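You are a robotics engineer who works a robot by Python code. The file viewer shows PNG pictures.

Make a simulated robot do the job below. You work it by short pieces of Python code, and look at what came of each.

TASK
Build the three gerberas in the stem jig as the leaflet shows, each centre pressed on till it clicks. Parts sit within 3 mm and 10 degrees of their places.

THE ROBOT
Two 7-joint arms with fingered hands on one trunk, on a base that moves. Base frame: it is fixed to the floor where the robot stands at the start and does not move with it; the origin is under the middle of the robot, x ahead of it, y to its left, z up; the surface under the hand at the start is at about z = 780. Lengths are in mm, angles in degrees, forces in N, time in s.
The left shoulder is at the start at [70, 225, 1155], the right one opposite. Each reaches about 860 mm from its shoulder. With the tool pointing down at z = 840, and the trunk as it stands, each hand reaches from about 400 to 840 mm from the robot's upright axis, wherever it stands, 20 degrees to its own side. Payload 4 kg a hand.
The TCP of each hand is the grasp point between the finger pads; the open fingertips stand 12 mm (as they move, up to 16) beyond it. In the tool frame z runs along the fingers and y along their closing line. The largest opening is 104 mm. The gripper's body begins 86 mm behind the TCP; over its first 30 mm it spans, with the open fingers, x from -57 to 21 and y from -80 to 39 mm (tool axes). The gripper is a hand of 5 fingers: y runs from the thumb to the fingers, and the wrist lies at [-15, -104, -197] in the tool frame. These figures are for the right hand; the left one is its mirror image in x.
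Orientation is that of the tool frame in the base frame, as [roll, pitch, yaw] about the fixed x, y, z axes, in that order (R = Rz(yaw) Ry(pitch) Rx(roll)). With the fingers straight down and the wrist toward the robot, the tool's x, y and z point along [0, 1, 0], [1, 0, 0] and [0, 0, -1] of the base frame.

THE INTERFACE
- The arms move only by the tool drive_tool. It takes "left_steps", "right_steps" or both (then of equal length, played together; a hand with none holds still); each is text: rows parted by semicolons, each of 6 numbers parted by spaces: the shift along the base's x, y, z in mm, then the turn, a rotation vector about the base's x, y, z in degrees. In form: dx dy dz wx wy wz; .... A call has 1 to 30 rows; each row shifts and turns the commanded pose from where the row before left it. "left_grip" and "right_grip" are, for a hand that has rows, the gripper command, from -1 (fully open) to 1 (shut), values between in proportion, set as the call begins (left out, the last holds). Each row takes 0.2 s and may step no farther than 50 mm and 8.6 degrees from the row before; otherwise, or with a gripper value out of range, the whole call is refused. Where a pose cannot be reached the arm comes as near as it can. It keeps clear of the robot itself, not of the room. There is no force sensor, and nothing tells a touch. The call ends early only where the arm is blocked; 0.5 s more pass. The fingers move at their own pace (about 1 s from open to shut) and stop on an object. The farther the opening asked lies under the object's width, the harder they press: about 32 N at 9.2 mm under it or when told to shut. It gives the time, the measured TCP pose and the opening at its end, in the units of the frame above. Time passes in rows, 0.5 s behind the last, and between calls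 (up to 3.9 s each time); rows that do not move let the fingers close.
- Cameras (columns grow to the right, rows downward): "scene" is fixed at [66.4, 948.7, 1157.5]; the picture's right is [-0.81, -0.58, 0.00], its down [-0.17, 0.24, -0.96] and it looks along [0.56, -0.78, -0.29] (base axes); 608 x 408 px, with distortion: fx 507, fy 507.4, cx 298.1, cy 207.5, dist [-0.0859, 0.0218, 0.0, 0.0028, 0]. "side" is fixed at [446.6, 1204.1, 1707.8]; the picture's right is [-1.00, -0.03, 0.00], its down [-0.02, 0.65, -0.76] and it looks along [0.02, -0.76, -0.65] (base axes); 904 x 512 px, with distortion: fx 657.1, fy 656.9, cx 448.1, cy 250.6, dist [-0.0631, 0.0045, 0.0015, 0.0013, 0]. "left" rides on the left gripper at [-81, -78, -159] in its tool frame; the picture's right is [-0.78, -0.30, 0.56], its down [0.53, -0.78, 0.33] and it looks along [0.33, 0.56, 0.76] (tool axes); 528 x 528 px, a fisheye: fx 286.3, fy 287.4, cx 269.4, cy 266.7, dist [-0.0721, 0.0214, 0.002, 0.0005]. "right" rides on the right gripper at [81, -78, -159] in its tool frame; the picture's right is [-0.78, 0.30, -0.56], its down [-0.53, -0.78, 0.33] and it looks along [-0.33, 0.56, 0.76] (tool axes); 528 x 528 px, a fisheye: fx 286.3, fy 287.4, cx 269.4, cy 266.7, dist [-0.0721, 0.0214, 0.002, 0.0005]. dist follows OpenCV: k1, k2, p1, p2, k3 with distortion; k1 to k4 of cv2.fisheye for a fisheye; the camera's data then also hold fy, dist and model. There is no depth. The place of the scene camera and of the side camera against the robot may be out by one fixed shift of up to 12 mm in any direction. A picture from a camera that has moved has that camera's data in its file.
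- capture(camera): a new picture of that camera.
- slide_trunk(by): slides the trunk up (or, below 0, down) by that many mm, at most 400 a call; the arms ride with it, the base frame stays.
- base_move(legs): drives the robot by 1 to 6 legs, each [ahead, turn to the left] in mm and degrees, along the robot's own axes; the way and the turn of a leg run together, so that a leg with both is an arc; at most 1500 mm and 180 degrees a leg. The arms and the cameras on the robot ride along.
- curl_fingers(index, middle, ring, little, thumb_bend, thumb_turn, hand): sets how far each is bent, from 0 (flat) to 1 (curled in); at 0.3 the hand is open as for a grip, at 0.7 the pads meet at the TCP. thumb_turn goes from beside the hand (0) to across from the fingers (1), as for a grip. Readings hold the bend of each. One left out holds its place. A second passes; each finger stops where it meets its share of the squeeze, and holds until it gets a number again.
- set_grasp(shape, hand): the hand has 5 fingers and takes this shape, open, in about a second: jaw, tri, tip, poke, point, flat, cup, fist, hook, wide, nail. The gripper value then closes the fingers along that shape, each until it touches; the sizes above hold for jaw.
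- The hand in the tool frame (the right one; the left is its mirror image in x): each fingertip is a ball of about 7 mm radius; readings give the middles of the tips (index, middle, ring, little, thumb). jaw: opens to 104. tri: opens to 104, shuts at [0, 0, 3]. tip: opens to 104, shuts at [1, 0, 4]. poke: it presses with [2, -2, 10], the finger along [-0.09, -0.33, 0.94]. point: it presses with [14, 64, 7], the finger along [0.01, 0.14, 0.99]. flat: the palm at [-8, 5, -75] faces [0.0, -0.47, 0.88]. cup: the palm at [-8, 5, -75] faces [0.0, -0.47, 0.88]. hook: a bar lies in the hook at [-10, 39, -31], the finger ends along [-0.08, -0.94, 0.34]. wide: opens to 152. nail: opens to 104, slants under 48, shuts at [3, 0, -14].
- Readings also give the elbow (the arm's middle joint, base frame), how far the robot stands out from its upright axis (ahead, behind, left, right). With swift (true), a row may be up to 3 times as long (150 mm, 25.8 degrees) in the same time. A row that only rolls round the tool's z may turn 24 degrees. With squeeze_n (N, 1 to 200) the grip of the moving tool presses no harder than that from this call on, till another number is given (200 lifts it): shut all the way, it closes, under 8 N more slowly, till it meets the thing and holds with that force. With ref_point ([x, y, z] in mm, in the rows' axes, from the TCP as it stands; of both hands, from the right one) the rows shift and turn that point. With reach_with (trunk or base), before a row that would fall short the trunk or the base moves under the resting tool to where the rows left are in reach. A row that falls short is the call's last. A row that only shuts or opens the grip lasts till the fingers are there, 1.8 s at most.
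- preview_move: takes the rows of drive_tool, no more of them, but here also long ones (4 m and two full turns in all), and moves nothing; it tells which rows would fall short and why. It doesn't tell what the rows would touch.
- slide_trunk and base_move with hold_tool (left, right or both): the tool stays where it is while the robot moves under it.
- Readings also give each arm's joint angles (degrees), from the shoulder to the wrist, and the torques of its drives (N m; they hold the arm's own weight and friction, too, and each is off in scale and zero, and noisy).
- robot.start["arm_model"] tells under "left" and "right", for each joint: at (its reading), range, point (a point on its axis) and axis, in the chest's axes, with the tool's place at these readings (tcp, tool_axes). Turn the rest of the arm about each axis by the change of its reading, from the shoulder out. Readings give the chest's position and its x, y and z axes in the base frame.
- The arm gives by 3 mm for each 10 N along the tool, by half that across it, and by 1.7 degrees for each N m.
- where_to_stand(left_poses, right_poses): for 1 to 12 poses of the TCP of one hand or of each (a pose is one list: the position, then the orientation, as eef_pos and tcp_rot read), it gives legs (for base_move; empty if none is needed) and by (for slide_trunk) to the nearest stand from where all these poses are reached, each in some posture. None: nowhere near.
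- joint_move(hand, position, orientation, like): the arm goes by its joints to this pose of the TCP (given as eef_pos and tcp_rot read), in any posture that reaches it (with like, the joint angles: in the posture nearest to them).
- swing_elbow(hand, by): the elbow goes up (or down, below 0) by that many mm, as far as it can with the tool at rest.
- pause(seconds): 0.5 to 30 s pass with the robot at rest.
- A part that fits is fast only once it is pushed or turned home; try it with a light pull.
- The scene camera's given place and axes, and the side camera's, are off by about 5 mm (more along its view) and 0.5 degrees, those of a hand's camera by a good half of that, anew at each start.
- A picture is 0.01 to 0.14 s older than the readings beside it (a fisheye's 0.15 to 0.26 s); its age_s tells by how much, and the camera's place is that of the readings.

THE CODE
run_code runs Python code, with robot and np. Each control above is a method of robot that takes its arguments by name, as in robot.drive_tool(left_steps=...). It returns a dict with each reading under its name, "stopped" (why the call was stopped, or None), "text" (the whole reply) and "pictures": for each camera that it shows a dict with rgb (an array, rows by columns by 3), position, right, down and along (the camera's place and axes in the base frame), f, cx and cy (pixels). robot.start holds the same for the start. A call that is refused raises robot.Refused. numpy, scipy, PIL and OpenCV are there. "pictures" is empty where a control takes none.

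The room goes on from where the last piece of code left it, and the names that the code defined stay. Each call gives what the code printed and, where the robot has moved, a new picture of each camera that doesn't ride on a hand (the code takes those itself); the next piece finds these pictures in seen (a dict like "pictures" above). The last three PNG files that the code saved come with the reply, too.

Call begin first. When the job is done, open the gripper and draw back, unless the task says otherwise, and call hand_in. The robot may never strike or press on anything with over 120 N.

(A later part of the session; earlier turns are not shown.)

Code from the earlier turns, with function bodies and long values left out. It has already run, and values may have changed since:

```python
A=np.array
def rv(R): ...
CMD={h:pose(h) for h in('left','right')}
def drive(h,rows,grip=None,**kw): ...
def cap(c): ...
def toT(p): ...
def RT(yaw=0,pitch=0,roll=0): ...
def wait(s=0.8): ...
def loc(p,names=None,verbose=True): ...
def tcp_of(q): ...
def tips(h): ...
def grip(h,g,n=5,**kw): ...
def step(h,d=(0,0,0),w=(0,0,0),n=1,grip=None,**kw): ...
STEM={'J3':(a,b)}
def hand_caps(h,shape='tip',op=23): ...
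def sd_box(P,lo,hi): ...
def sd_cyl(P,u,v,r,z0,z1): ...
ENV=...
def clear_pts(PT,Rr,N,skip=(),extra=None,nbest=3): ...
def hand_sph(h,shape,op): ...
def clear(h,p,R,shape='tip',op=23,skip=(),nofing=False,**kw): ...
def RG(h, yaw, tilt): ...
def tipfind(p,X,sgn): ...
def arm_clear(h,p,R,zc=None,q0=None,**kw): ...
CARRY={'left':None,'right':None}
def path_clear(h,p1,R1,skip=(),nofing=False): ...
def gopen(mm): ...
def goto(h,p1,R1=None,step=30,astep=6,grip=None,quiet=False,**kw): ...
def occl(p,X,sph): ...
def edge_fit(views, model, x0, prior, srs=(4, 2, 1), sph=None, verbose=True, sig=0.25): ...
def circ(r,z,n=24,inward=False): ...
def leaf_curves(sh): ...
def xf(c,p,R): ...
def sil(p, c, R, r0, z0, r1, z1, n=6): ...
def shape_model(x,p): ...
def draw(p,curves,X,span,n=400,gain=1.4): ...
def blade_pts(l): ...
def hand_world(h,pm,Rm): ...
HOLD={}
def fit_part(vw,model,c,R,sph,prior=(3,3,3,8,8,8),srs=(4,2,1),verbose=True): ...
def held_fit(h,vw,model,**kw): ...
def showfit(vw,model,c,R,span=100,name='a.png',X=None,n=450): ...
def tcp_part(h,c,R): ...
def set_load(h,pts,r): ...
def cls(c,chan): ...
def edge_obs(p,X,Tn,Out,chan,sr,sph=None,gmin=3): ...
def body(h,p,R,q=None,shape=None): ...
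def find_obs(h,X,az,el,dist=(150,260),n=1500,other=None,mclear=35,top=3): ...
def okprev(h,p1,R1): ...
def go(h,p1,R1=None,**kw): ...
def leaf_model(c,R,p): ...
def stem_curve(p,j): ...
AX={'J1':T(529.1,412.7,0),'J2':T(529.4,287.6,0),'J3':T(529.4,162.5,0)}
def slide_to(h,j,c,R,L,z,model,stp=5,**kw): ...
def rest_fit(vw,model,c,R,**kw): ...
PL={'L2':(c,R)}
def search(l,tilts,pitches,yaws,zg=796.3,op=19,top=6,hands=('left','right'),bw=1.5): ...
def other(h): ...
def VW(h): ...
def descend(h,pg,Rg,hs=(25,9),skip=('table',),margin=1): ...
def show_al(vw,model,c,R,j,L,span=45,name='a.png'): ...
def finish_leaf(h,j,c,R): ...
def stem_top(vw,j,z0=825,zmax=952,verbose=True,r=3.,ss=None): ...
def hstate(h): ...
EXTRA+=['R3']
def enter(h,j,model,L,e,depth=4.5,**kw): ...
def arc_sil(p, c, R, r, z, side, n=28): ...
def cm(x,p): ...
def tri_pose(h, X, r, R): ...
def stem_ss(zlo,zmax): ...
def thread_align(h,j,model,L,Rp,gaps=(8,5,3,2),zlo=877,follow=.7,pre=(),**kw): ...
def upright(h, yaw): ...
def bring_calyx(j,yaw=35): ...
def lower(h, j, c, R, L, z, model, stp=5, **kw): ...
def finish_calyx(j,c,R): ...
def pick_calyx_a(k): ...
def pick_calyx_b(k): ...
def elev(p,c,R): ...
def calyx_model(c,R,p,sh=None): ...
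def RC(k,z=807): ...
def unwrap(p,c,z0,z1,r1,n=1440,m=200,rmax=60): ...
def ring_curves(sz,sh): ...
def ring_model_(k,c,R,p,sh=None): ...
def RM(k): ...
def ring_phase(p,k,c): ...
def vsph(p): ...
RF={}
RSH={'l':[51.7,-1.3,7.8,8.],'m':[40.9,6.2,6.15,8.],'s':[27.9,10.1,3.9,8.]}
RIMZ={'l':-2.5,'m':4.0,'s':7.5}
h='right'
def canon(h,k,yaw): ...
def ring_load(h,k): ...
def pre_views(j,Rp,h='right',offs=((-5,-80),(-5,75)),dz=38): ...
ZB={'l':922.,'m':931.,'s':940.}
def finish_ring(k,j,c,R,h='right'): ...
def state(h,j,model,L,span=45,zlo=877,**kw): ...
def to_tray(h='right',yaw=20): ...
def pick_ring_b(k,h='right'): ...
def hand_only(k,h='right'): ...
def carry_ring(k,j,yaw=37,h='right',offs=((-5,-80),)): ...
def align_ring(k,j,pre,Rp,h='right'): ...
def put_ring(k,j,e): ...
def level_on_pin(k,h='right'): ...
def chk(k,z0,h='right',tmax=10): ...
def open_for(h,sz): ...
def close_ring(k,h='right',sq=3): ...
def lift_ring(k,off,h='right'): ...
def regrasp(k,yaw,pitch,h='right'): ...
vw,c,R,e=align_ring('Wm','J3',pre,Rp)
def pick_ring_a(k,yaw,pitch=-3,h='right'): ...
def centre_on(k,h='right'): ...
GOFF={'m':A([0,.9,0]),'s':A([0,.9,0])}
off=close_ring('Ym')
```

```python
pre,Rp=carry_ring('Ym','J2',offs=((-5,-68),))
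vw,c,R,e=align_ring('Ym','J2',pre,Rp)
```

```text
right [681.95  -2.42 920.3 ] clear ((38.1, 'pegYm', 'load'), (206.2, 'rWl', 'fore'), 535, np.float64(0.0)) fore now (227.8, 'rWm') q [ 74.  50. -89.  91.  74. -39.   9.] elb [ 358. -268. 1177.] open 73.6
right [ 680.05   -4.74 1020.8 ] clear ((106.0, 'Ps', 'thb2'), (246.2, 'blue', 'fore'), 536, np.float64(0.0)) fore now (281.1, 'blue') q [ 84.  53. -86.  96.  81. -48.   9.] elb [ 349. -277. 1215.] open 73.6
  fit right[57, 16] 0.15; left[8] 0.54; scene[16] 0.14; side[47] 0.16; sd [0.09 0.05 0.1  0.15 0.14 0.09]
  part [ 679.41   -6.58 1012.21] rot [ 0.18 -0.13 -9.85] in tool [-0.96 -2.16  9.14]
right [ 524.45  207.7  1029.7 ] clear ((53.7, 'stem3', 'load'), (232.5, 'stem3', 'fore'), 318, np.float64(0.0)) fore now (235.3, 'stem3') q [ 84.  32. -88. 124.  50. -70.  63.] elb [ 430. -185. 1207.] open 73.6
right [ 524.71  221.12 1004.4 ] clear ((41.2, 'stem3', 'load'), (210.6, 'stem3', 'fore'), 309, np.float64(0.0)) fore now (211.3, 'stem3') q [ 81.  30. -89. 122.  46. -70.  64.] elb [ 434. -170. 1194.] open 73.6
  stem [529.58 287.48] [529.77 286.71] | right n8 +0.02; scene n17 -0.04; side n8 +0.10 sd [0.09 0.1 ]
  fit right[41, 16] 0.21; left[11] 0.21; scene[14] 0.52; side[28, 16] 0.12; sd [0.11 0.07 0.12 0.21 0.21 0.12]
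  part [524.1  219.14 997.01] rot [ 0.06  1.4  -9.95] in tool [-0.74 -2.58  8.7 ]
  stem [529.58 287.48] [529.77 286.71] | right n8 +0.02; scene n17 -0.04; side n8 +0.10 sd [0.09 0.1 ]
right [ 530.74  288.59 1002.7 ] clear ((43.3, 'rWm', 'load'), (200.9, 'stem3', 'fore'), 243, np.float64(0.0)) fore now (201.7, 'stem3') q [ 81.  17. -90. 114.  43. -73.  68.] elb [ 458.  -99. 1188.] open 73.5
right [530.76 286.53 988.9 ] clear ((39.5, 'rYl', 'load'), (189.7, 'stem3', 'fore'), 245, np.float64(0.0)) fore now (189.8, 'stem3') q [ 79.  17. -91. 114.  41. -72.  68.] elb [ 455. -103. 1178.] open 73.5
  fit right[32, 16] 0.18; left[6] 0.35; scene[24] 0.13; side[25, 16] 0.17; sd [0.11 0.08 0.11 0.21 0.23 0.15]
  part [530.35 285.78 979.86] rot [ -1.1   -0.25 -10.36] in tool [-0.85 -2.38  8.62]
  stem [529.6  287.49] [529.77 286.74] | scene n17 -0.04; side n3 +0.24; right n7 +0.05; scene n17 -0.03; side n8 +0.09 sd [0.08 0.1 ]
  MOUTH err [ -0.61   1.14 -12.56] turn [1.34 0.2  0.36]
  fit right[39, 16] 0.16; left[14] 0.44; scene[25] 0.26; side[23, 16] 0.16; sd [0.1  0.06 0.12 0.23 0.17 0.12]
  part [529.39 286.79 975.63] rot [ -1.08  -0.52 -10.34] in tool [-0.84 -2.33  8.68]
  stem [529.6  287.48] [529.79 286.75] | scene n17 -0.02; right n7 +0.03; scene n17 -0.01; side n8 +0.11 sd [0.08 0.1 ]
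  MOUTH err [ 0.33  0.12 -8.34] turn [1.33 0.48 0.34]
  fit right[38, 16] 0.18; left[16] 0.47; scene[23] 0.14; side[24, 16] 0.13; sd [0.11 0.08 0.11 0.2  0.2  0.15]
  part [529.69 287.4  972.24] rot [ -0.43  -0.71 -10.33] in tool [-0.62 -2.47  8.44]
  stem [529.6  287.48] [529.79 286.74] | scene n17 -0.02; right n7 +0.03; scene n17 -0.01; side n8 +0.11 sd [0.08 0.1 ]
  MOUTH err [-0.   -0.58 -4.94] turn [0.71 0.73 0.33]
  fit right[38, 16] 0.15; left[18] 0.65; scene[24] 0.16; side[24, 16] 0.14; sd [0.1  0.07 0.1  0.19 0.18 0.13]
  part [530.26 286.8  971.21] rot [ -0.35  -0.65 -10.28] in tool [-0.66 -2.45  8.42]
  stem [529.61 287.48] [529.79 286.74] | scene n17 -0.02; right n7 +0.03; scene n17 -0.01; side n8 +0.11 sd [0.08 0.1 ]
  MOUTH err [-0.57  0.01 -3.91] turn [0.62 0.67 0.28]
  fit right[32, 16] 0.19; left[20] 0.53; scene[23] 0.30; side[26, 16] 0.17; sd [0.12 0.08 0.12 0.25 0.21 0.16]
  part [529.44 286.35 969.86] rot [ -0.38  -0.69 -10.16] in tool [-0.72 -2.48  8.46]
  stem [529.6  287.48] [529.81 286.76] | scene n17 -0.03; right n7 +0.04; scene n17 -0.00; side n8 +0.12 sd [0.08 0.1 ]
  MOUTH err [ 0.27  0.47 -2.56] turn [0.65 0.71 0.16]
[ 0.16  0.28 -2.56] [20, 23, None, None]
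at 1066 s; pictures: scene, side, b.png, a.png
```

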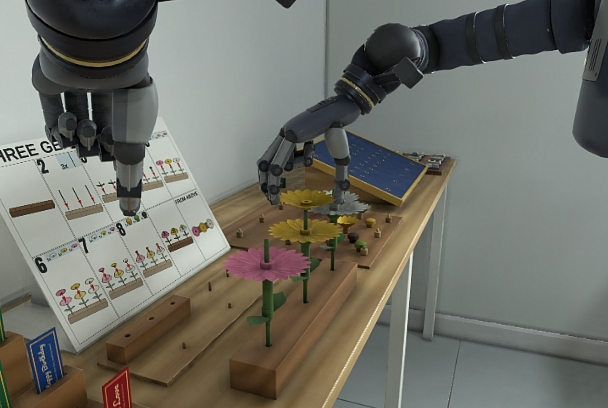

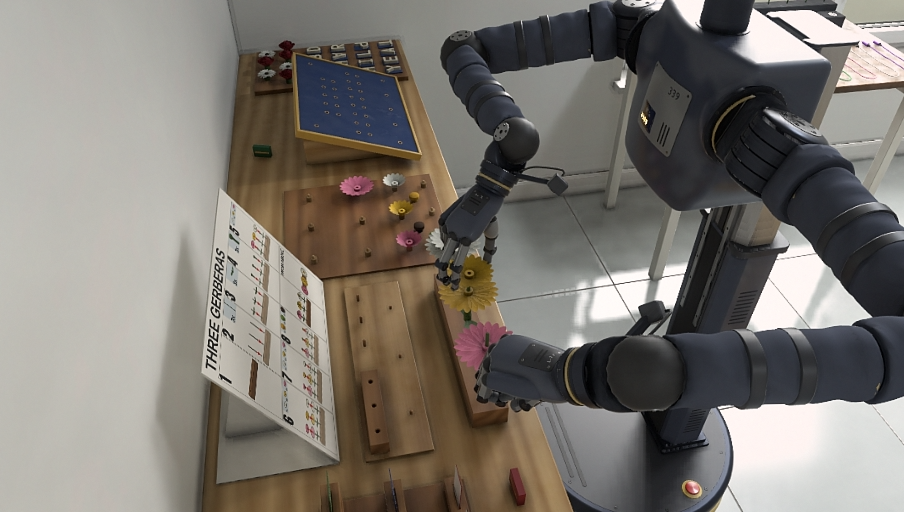

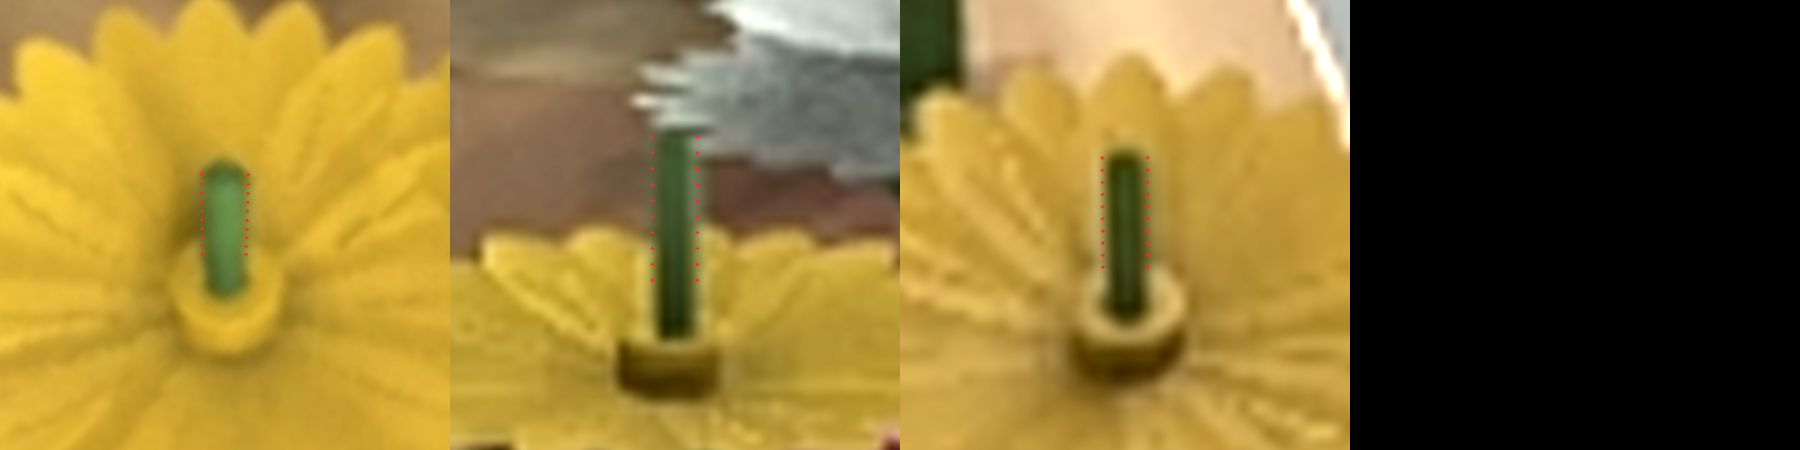

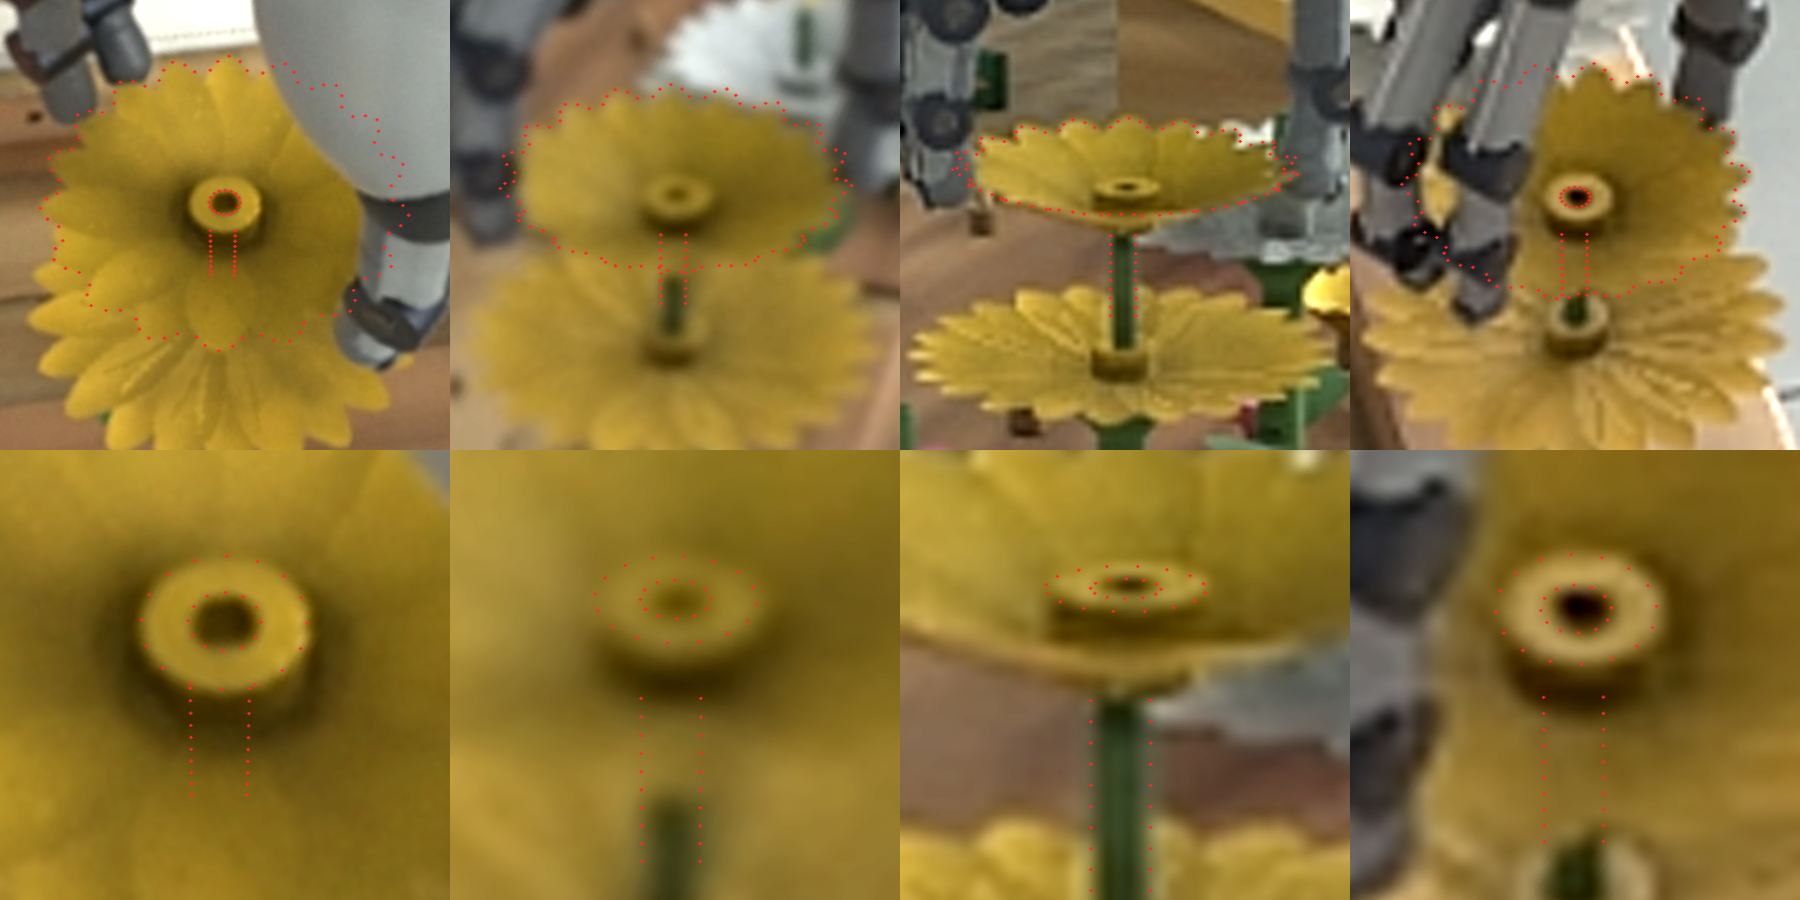

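```python
def release(h,k):
    g=gopen({'m':90,'s':64}[k[1]]); drive(h,[np.zeros(6)]*3,None,squeeze_n=1); grip(h,g,n=5,squeeze_n=2); grip(h,g,n=4,squeeze_n=8)
def finish_ring(k,j,c,R,h='right'):
    zb=ZB[k[1]]; kw=dict(zlo=926,srs=(2.5,1.2),prior=(1,1,2,3,3,1),span=70)
    for z in ([zb+16] if k[1]!='s' else [])+[zb+5,zb+.1]: vw,c,R=lower(h,j,c,R,9,z,RM(k),stp=4,**kw)
    release(h,k); vw=VW(h); c,R=rest_fit(vw,RM(k),c,R,srs=(3,1.5,1),prior=(3,3,3,5,5,3))
    step(h,(0,0,12),n=3); go(h,CMD[h][0]+[0,0,70],margin=3,step=15)
    STEM[j]=(AX[j]+[0,0,820],AX[j]+[0,0,958])
    vw=VW(h); c,R=rest_fit(vw,RM(k),c,R,srs=(3,1.5,1),prior=(3,3,3,5,5,3)); stem_top(vw,j,ss=stem_ss(zb+11,957)); showfit(vw,RM(k),c,R,130,name='b.png'); PL[k]=(c,R)
    u,v,_=toT(AX[j]); ENV['r'+k]=('c',u,v,RSH[k[1]][0]+.5,zb,zb+9.5+max(0,RSH[k[1]][1]))
put_ring('Ym','J2',e)
```

```text
fit right[36, 16] 0.14; left[18, 15] 0.24; scene[23] 0.20; side[21, 16] 0.16; sd [0.11 0.08 0.11 0.21 0.21 0.14]
  part [529.82 287.09 963.09] rot [ -0.66  -0.72 -10.48] in tool [-0.63 -2.41  8.54]
  mouth [529.92 286.97 954.09] force [-0.05 -0.43  0.07]
slip 0.14
clear ((33.9, 'rYl', np.str_('thb1')), (168.3, 'rWm', 'fore'), 250, np.float64(0.0))
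  fit right[31, 16] 0.14; left[13, 16] 0.14; scene[24] 0.16; side[22, 16] 0.13; sd [0.11 0.09 0.11 0.24 0.22 0.16]
  part [529.08 287.39 955.56] rot [  0.15   0.32 -10.29] in tool [-0.69 -2.5   8.44]
  mouth [529.03 287.41 946.56] force [ 0.7   0.36 -0.34]
clear ((23.4, 'rYl', np.str_('thb1')), (158.1, 'rWm', 'fore'), 253, np.float64(0.0))
  fit right[24, 16] 0.18; left[21, 15] 0.14; scene[18] 0.25; side[22, 16] 0.18; sd [0.12 0.11 0.12 0.3  0.24 0.19]
  part [529.71 287.99 944.64] rot [  0.54  -0.26 -10.27] in tool [-0.74 -2.46  8.85]
  stem [529.57 287.67] [530.07 287.83] | right n6 -0.05; scene n15 -0.01 sd [0.16 0.08]
  mouth [529.76 288.07 935.64] force [-0.07  0.51  0.17]
clear ((18.9, 'rYl', np.str_('thb1')), (154.4, 'rWm', 'fore'), 255, np.float64(0.0))
  fit right[28, 16] 0.21; left[19, 16] 0.20; scene[21] 0.20; side[24, 15] 0.18; sd [0.12 0.13 0.13 0.27 0.25 0.22]
  part [529.4  287.16 940.24] rot [-0.07  0.1  -9.88] in tool [-0.85 -2.8   8.46]
  stem [529.57 287.54] [529.62 287.13] | right n8 +0.04; scene n18 -0.06; side n2 +0.29 sd [0.13 0.07]
  mouth [529.38 287.15 931.24] force [-0.27 -0.71  0.18]
right open 89.0 bend [0.35, 0.36, 0.95, 0.96, 0.36, 0.98] tips [[8.3, 51.7, 3.2], [-7.8, 51.8, 4.8], [-25.3, -7.3, -56.7], [-36.3, -8.6, -61.2], [0.3, -52.6, 2.5]]
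right open 89.0 bend [0.35, 0.36, 0.95, 0.96, 0.36, 0.98] tips [[8.3, 51.7, 3.2], [-7.8, 51.8, 4.8], [-25.3, -7.3, -56.7], [-36.3, -8.6, -61.2], [0.3, -52.6, 2.5]]
  fit right[32, 15] 0.24; left[22, 14] 0.15; scene[24] 0.24; side[29, 16] 0.11; sd [0.12 0.09 0.12 0.24 0.19 0.16]
  rest [529.74 286.68 939.49] rot [ 1.31 -0.62 -9.34]
right [ 529.18  289.38 1031.1 ] clear ((27.1, 'rYl', 'thb2'), (196.0, 'stem3', 'fore'), 235, np.float64(0.0)) fore now (227.6, 'stem3') q [ 84.  16. -87. 114.  49. -74.  66.] elb [ 461. -100. 1205.] open 89.0
  fit right[43, 12] 0.26; left[29, 13] 0.21; scene[23] 0.30; side[45, 15] 0.25; sd [0.11 0.09 0.17 0.3  0.25 0.15]
  rest [529.05 286.16 939.92] rot [ 3.01 -1.67 -8.4 ]
  stem [529.64 287.43] [530.5 286.6] | right n5 +0.13; scene n18 -0.04; side n5 +0.78 sd [0.17 0.12]
at 1080 s; pictures: scene, side, a.png, b.png
```

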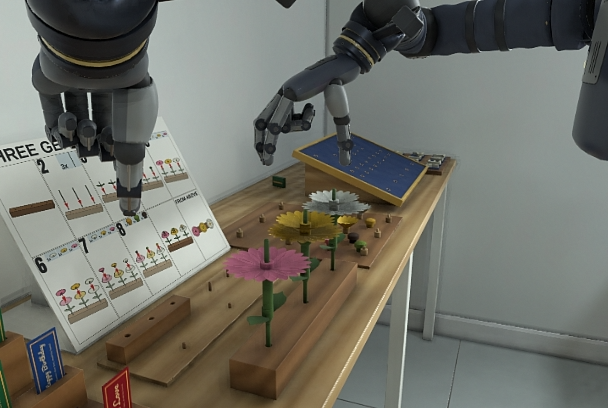

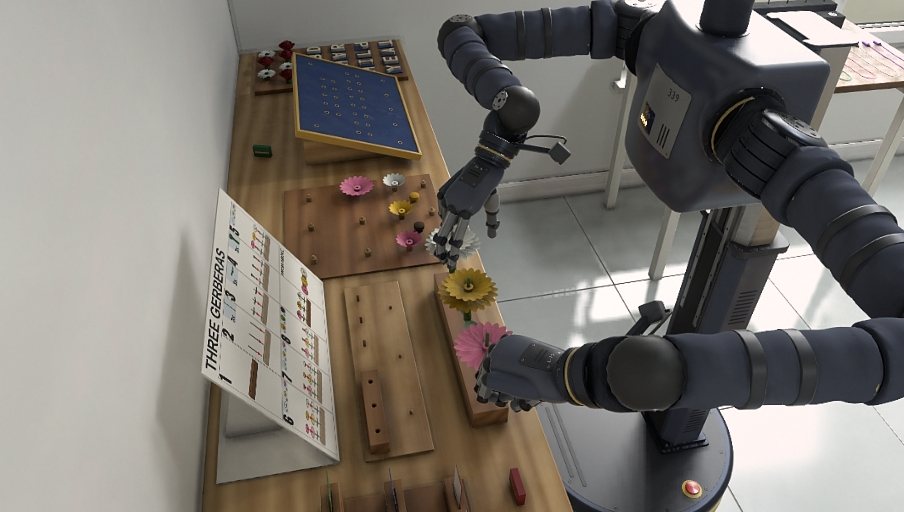

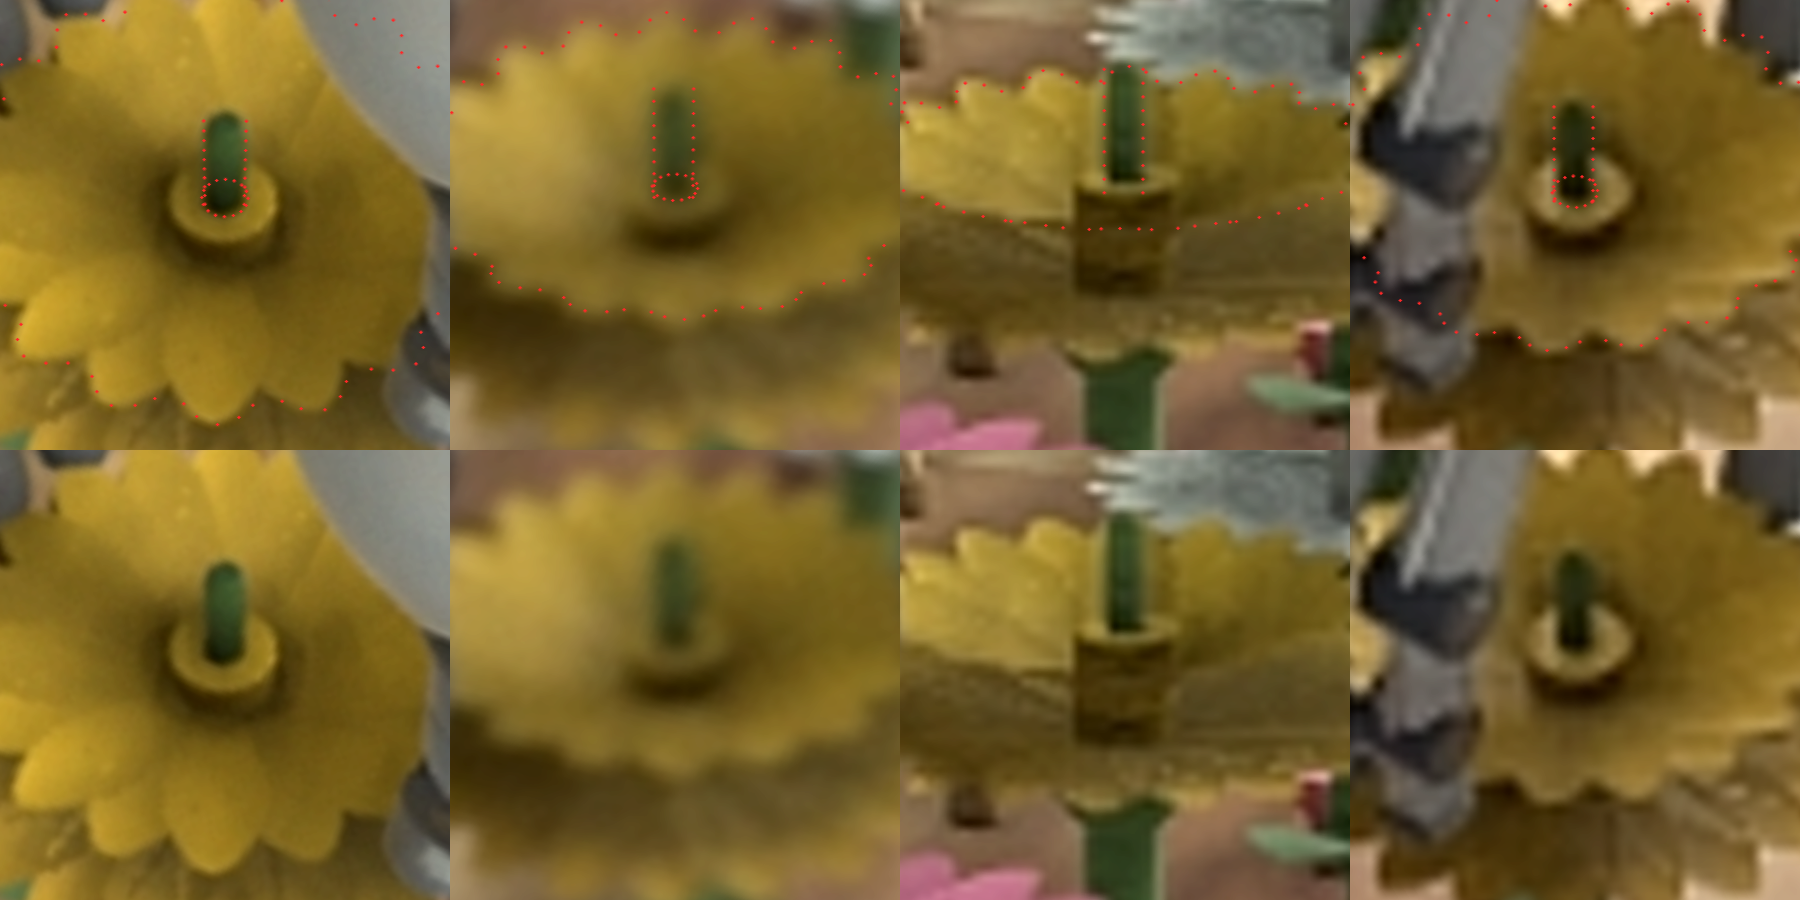

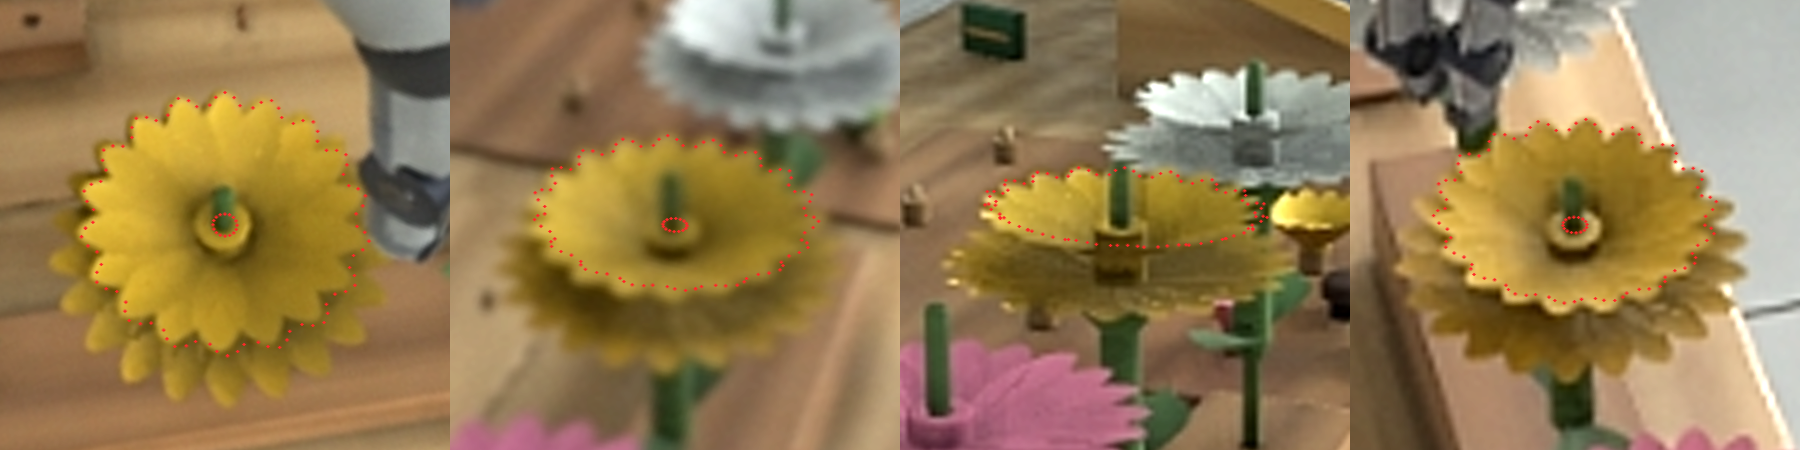

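```python
to_tray(yaw=25); pick_ring_a('Pm',22); off=close_ring('Pm')
```

```text
right [ 531.13  288.91 1041.9 ] clear ((80.4, 'rYm', 'thb2'), (233.7, 'stem3', 'fore'), 234, np.float64(0.0)) fore now (235.0, 'stem3') q [ 85.  16. -86. 114.  50. -75.  66.] elb [ 459. -102. 1211.] open 89.0
right [ 679.51  -60.58 1029.8 ] clear ((66.5, 'stem3', 'thb2'), (235.1, 'stem3', 'fore'), 268, np.float64(0.0)) fore now (286.1, 'blue') q [ 83.  57. -83.  95.  77. -55.  15.] elb [ 330. -291. 1219.] open 89.0
right [ 680.16 -229.68  926.6 ] clear ((61.2, 'blue', 'thb2'), (166.3, 'blue', 'fore'), 608, np.float64(0.0)) fore now (166.2, 'blue') q [ 69.  66. -82.  76.  97. -39. -19.] elb [ 278. -319. 1189.] open 89.1
right open 89.1 bend [0.35, 0.36, 0.95, 0.96, 0.36, 0.98] tips [[8.3, 51.7, 3.2], [-7.8, 51.8, 4.8], [-25.3, -7.3, -56.7], [-36.3, -8.6, -61.2], [0.3, -52.6, 2.5]]
right [ 679.89 -228.68  866.1 ] clear ((39.5, 'Ws', 'thb2'), (107.3, 'blue', 'fore'), 742, np.float64(0.0)) fore now (106.6, 'blue') q [ 63.  63. -81.  72.  98. -33. -23.] elb [ 289. -311. 1158.] open 89.1
right [ 681.05 -228.55  836.6 ] clear ((15.1, 'Ws', 'thb2'), (78.2, 'blue', 'fore'), 747, np.float64(0.0)) fore now (77.8, 'blue') q [ 59.  60. -80.  68. 101. -31. -28.] elb [ 292. -300. 1143.] open 89.1
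  servo [-0.37 -1.03  0.07] [ 0.02  0.01 -0.28] 4
  servo [ 0.06  0.53 -1.27] [0.06 0.03 0.24] 4
at grasp, off [-0.28 -0.58 -0.61] force [ 2.29  1.06 -2.05]
  centre err [1.33 0.67 0.44] 2
  centre err [-0.4   0.21  0.05] 2
ring in tool [ 0.36 -1.51  9.32] [[8.3, 51.7, 3.2], [-7.8, 51.8, 4.8], [-25.3, -7.3, -56.7], [-36.3, -8.6, -61.2], [0.3, -52.6, 2.5]]
right open 72.3 bend [0.42, 0.41, 0.98, 1.0, 0.43, 0.99] tips [[9.2, 43.5, 4.2], [-8.7, 43.4, 3.5], [-25.2, -6.6, -60.2], [-35.5, -6.7, -66.1], [0.0, -44.4, 2.4]]
  fit right[58, 16] 0.19; left[28] 0.28; scene[0] 0.00; side[64, 11] 0.13; sd [0.1  0.05 0.13 0.19 0.16 0.09]
  part [ 680.54 -228.9   807.37] rot [ -4.71   1.33 -11.58] in tool [ 0.85 -1.07  9.33]
off pin [-0.05 -0.22] tilt 4.884321527143157 axis [3.44 6.24]
at 1098 s; pictures: scene, side, a.png
```

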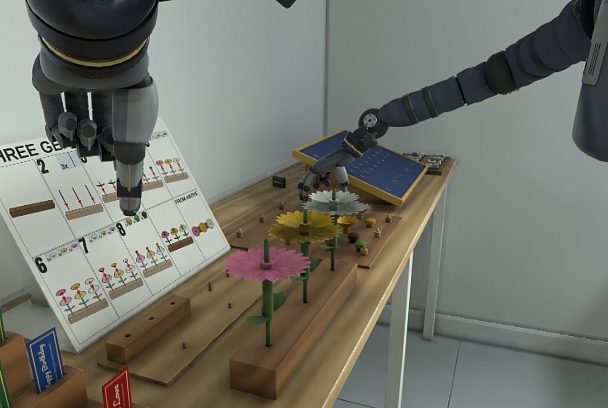

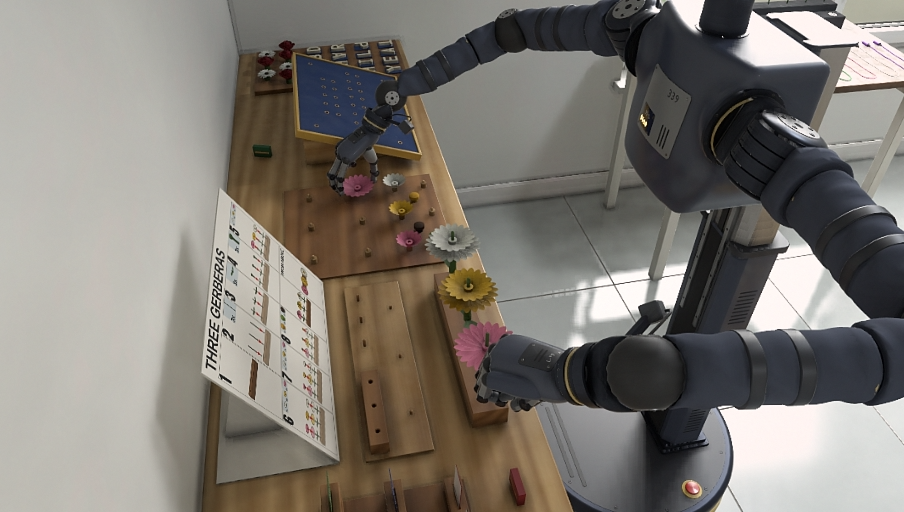

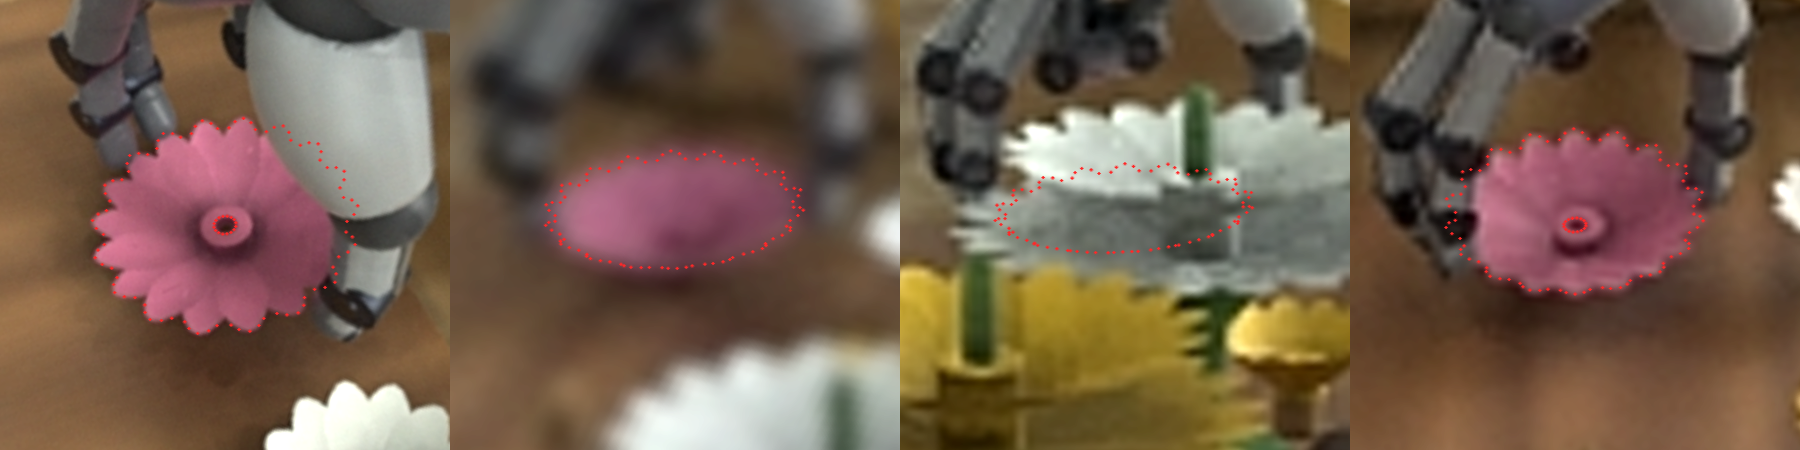

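```python
k='Pm'; open_for(h,'m'); RIMZ['m']=4.7
regrasp(k,22,-3); print(HOLD[h][0]); off=close_ring(k)
```

```text
right open 88.7 bend [0.35, 0.36, 0.95, 0.96, 0.37, 0.98] tips [[8.7, 51.7, 4.3], [-8.3, 52.5, 4.0], [-24.8, -7.2, -54.9], [-35.7, -8.4, -61.7], [-0.1, -54.3, 3.4]]
  fit right[65, 16] 0.15; left[38] 0.35; scene[0] 0.00; side[81, 10] 0.16; sd [0.09 0.04 0.11 0.17 0.14 0.08]
  rest [ 680.62 -229.34  806.64] rot [  0.32  -0.43 -11.99]
  centre err [ 0.69 -0.17  0.23] 2
  centre err [0.22 0.78 0.46] 2
  centre err [ 0.32  0.01 -0.32] 2
[-0.11 -0.9   8.83]
right open 73.4 bend [0.42, 0.41, 0.98, 0.99, 0.42, 0.99] tips [[9.0, 44.1, 3.6], [-9.3, 45.1, 4.1], [-25.8, -5.9, -59.7], [-35.7, -7.1, -65.4], [0.5, -44.6, 2.8]]
  fit right[56, 16] 0.15; left[28] 0.43; scene[1] 0.74; side[64, 11] 0.11; sd [0.1  0.05 0.13 0.18 0.15 0.09]
  part [ 679.93 -228.6   807.5 ] rot [ -3.09  -1.09 -13.03] in tool [ 0.56 -1.3   7.5 ]
off pin [-0.39  0.22] tilt 3.2688623589400954 axis [3.22 3.45]
at 1108 s; pictures: scene, side, a.png
```

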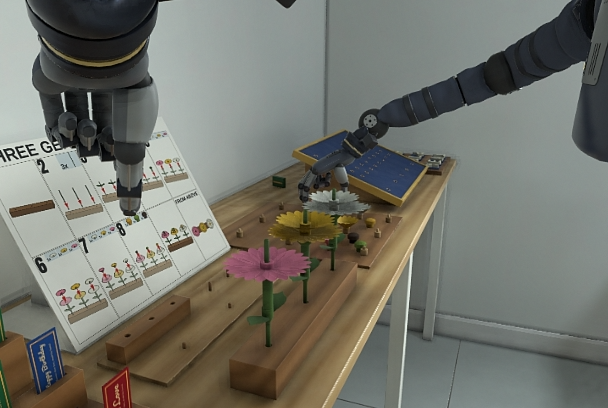

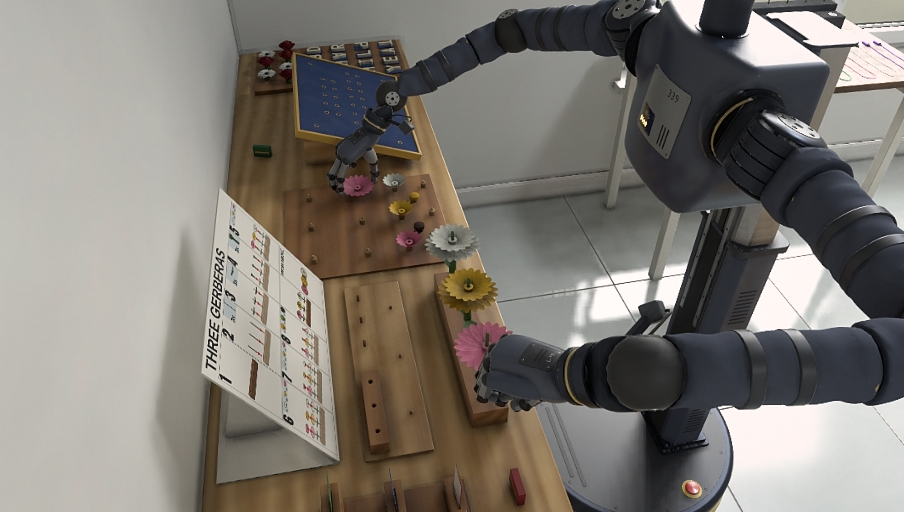

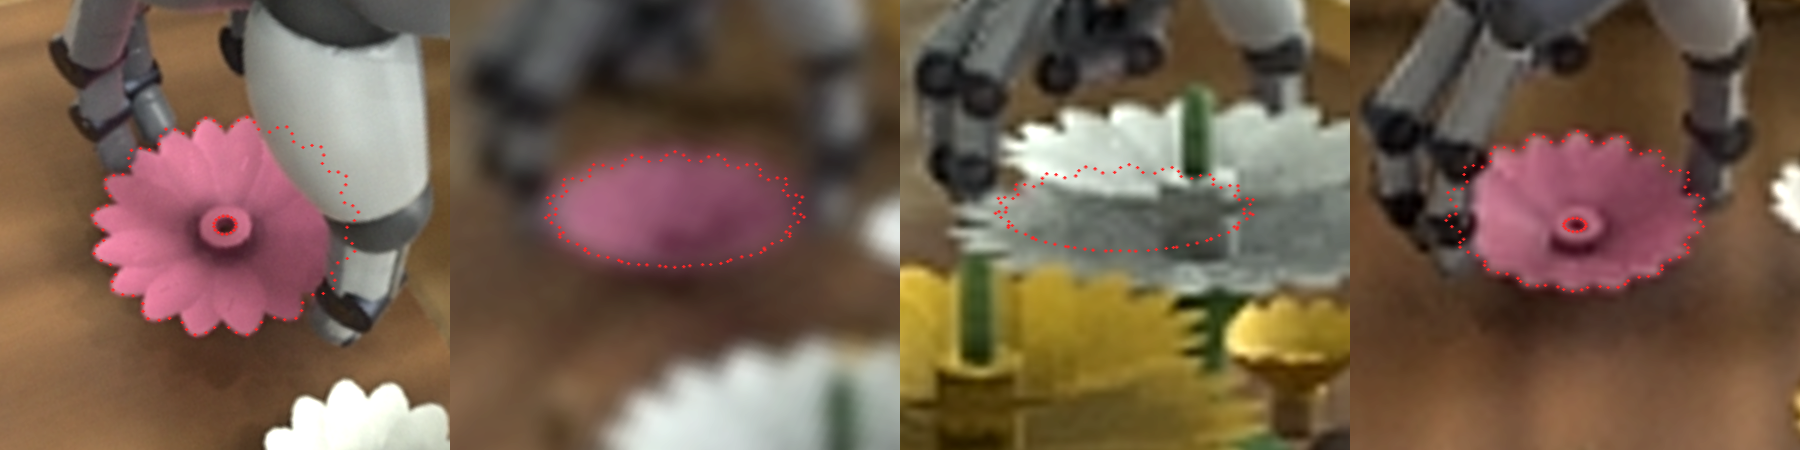

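```python
lift_ring('Pm',off)
pre,Rp=carry_ring('Pm','J1',yaw=41,offs=((-5,-68),))
vw,c,R,e=align_ring('Pm','J1',pre,Rp)
```

```text
fit right[55, 16] 0.14; left[32] 0.48; scene[5] 0.69; side[64, 12] 0.16; sd [0.1  0.04 0.13 0.18 0.15 0.09]
  part [ 680.45 -228.53  812.13] rot [ -2.84   0.15 -12.86] in tool [ 0.59 -1.47  6.74]
   axis in tool (deg) [2.5 4.5]
  fit right[57, 16] 0.15; left[24] 0.31; scene[5] 0.36; side[64, 10] 0.10; sd [0.1  0.04 0.12 0.17 0.15 0.09]
  part [ 679.78 -228.92  818.09] rot [ -2.73   0.11 -12.87] in tool [ 0.59 -1.41  6.86]
   axis in tool (deg) [2.3 4.4]
  fit right[57, 16] 0.17; left[24] 0.36; scene[6] 0.32; side[63, 10] 0.11; sd [0.1  0.04 0.13 0.17 0.16 0.09]
  part [ 679.78 -228.83  818.04] rot [ -2.65   0.1  -12.82] in tool [ 0.58 -1.4   6.89]
   axis in tool (deg) [2.2 4.4]
  fit right[58, 16] 0.14; left[31] 0.28; scene[33] 0.13; side[62, 11] 0.11; sd [0.09 0.05 0.11 0.16 0.15 0.09]
  part [ 680.65 -228.69  843.45] rot [ -3.04   0.3  -12.86] in tool [ 0.4  -1.21  7.1 ]
   axis in tool (deg) [2.5 4.7]
[[9.0, 44.1, 3.6], [-9.3, 45.1, 4.1], [-25.8, -5.9, -59.7], [-35.7, -7.1, -65.4], [0.3, -44.3, 2.0]]
right [ 681.61 -228.79  920.5 ] clear ((38.8, 'Ws', 'thb2'), (125.2, 'blue', 'fore'), 732, np.float64(0.0)) fore now (160.8, 'blue') q [ 67.  66. -79.  77.  95. -39. -18.] elb [ 277. -317. 1181.] open 70.4
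right [ 682.42  -60.46 1019.9 ] clear ((59.9, 'blue', 'load'), (181.5, 'blue', 'fore'), 598, np.float64(0.0)) fore now (259.7, 'blue') q [ 77.  57. -77.  86.  99. -53. -21.] elb [ 330. -291. 1199.] open 70.3
  fit right[58, 16] 0.26; left[31] 0.29; scene[30] 0.20; side[49] 0.16; sd [0.09 0.06 0.09 0.15 0.18 0.1 ]
  part [ 680.36  -59.37 1013.01] rot [ 0.45  0.03 10.04] in tool [ 0.63 -1.31  6.95]
right [ 526.31  332.77 1025.4 ] clear ((52.0, 'stem2', 'load'), (210.6, 'stem3', 'fore'), 193, np.float64(0.0)) fore now (212.1, 'stem3') q [ 82.  12. -86. 108.  51. -67.  56.] elb [ 464.  -78. 1192.] open 70.3
right [ 525.38  342.98 1001.9 ] clear ((41.3, 'stem2', 'load'), (192.8, 'stem3', 'fore'), 185, np.float64(0.0)) fore now (191.1, 'stem3') q [ 80.  10. -88. 106.  48. -66.  57.] elb [ 463.  -66. 1177.] open 71.6
  stem [529.19 412.56] [529.42 411.9 ] | right n12 -0.01; left n2 -0.50; scene n20 +0.04 sd [0.08 0.08]
  fit right[41, 14] 0.20; left[64, 16] 0.34; scene[35] 0.19; side[45, 16] 0.11; sd [0.07 0.07 0.07 0.13 0.13 0.11]
  part [524.56 343.43 994.89] rot [-0.2  -0.03 10.55] in tool [ 0.69 -1.63  6.69]
  stem [529.18 412.54] [529.42 411.9 ] | right n12 -0.00; scene n22 +0.02 sd [0.08 0.08]
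right [ 531.49  412.9  1000.6 ] clear ((42.8, 'rYm', 'thb2'), (183.9, 'stem3', 'fore'), 118, np.float64(0.0)) fore now (182.4, 'stem3') q [ 80.  -2. -88.  94.  47. -65.  58.] elb [ 466.   -1. 1177.] open 71.6
right [531.81 412.52 986.6 ] clear ((39.5, 'rPl', 'load'), (174.3, 'stem3', 'fore'), 122, np.float64(0.0)) fore now (173.9, 'stem3') q [ 79.  -2. -89.  93.  46. -65.  58.] elb [ 463.    4. 1173.] open 73.4
  fit right[34, 16] 0.22; left[56, 11] 0.45; scene[36] 0.36; side[35, 16] 0.12; sd [0.08 0.07 0.09 0.2  0.18 0.13]
  part [529.68 412.95 979.92] rot [0.35 0.27 9.02] in tool [ 1.22 -1.6   6.76]
  stem [529.17 412.54] [529.38 411.86] | scene n21 +0.02; right n11 +0.02; scene n19 +0.00 sd [0.07 0.08]
  MOUTH err [ -0.26  -1.14 -12.62] turn [-0.12 -0.24  0.98]
  fit right[30, 15] 0.23; left[47, 8] 0.39; scene[33] 0.25; side[36, 16] 0.15; sd [0.08 0.1  0.09 0.17 0.2  0.15]
  part [529.53 411.83 975.81] rot [ 0.2  -0.01  8.74] in tool [ 1.35 -1.69  6.73]
  stem [529.19 412.55] [529.37 411.86] | left n1 -0.62; scene n21 +0.03; right n11 -0.00; scene n19 +0.00 sd [0.07 0.08]
  MOUTH err [-0.16 -0.   -8.51] turn [0.   0.04 1.26]
  fit right[33, 15] 0.19; left[49, 13] 0.33; scene[37] 0.32; side[31, 16] 0.12; sd [0.07 0.07 0.08 0.18 0.16 0.12]
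  part [529.15 411.18 971.82] rot [-0.17  0.52  9.65] in tool [ 0.64 -1.65  6.78]
  stem [529.2  412.57] [529.35 411.86] | left n3 -1.21; scene n20 +0.05; right n11 +0.01; scene n19 -0.01 sd [0.07 0.08]
  MOUTH err [ 0.28  0.7  -4.52] turn [ 0.42 -0.47  0.35]
  fit right[31, 15] 0.19; left[51, 11] 0.41; scene[36] 0.25; side[31, 16] 0.16; sd [0.09 0.09 0.09 0.23 0.17 0.15]
  part [529.4  411.29 970.59] rot [-0.92  0.31  9.32] in tool [ 0.98 -1.65  6.69]
  stem [529.19 412.55] [529.37 411.86] | left n2 -0.63; scene n20 +0.04; right n11 +0.02; scene n19 +0.00 sd [0.07 0.08]
  MOUTH err [ 0.02  0.72 -3.29] turn [ 1.14 -0.18  0.68]
  fit right[33, 15] 0.29; left[54, 16] 0.33; scene[34] 0.22; side[29, 16] 0.12; sd [0.09 0.09 0.09 0.18 0.18 0.15]
  part [529.41 412.19 969.66] rot [-0.7   1.47  8.94] in tool [ 1.36 -1.69  6.19]
  stem [529.25 412.59] [529.37 411.87] | left n6 -1.08; scene n21 +0.04; right n11 -0.01; scene n19 +0.02 sd [0.07 0.08]
  MOUTH err [ 0.18 -0.2  -2.37] turn [ 1.03 -1.37  1.06]
  fit right[33, 16] 0.27; left[48, 10] 0.38; scene[35] 0.25; side[27, 16] 0.12; sd [0.08 0.1  0.1  0.2  0.21 0.16]
  part [528.6  411.06 968.53] rot [ 0.61 -0.61 10.09] in tool [ 1.04 -1.57  6.56]
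  stem [529.2  412.56] [529.37 411.86] | left n2 -1.37; scene n19 +0.02; right n11 +0.00; scene n20 +0.00 sd [0.07 0.08]
  MOUTH err [ 0.68  0.7  -1.23] turn [-0.45  0.61 -0.09]
  fit right[33, 16] 0.22; left[48, 14] 0.32; scene[35] 0.27; side[28, 16] 0.11; sd [0.08 0.08 0.09 0.2  0.17 0.14]
  part [529.72 412.23 969.78] rot [ 0.43 -0.29 10.06] in tool [ 1.15 -1.72  6.13]
  stem [529.24 412.59] [529.35 411.86] | left n6 -0.61; scene n18 +0.06; right n11 -0.01; scene n19 -0.00 sd [0.07 0.08]
  MOUTH err [-0.41 -0.44 -2.48] turn [-0.24  0.28 -0.06]
[-0.31 -0.33 -2.48] [5, 22, None, None]
at 1141 s; pictures: scene, side, b.png, a.png
```

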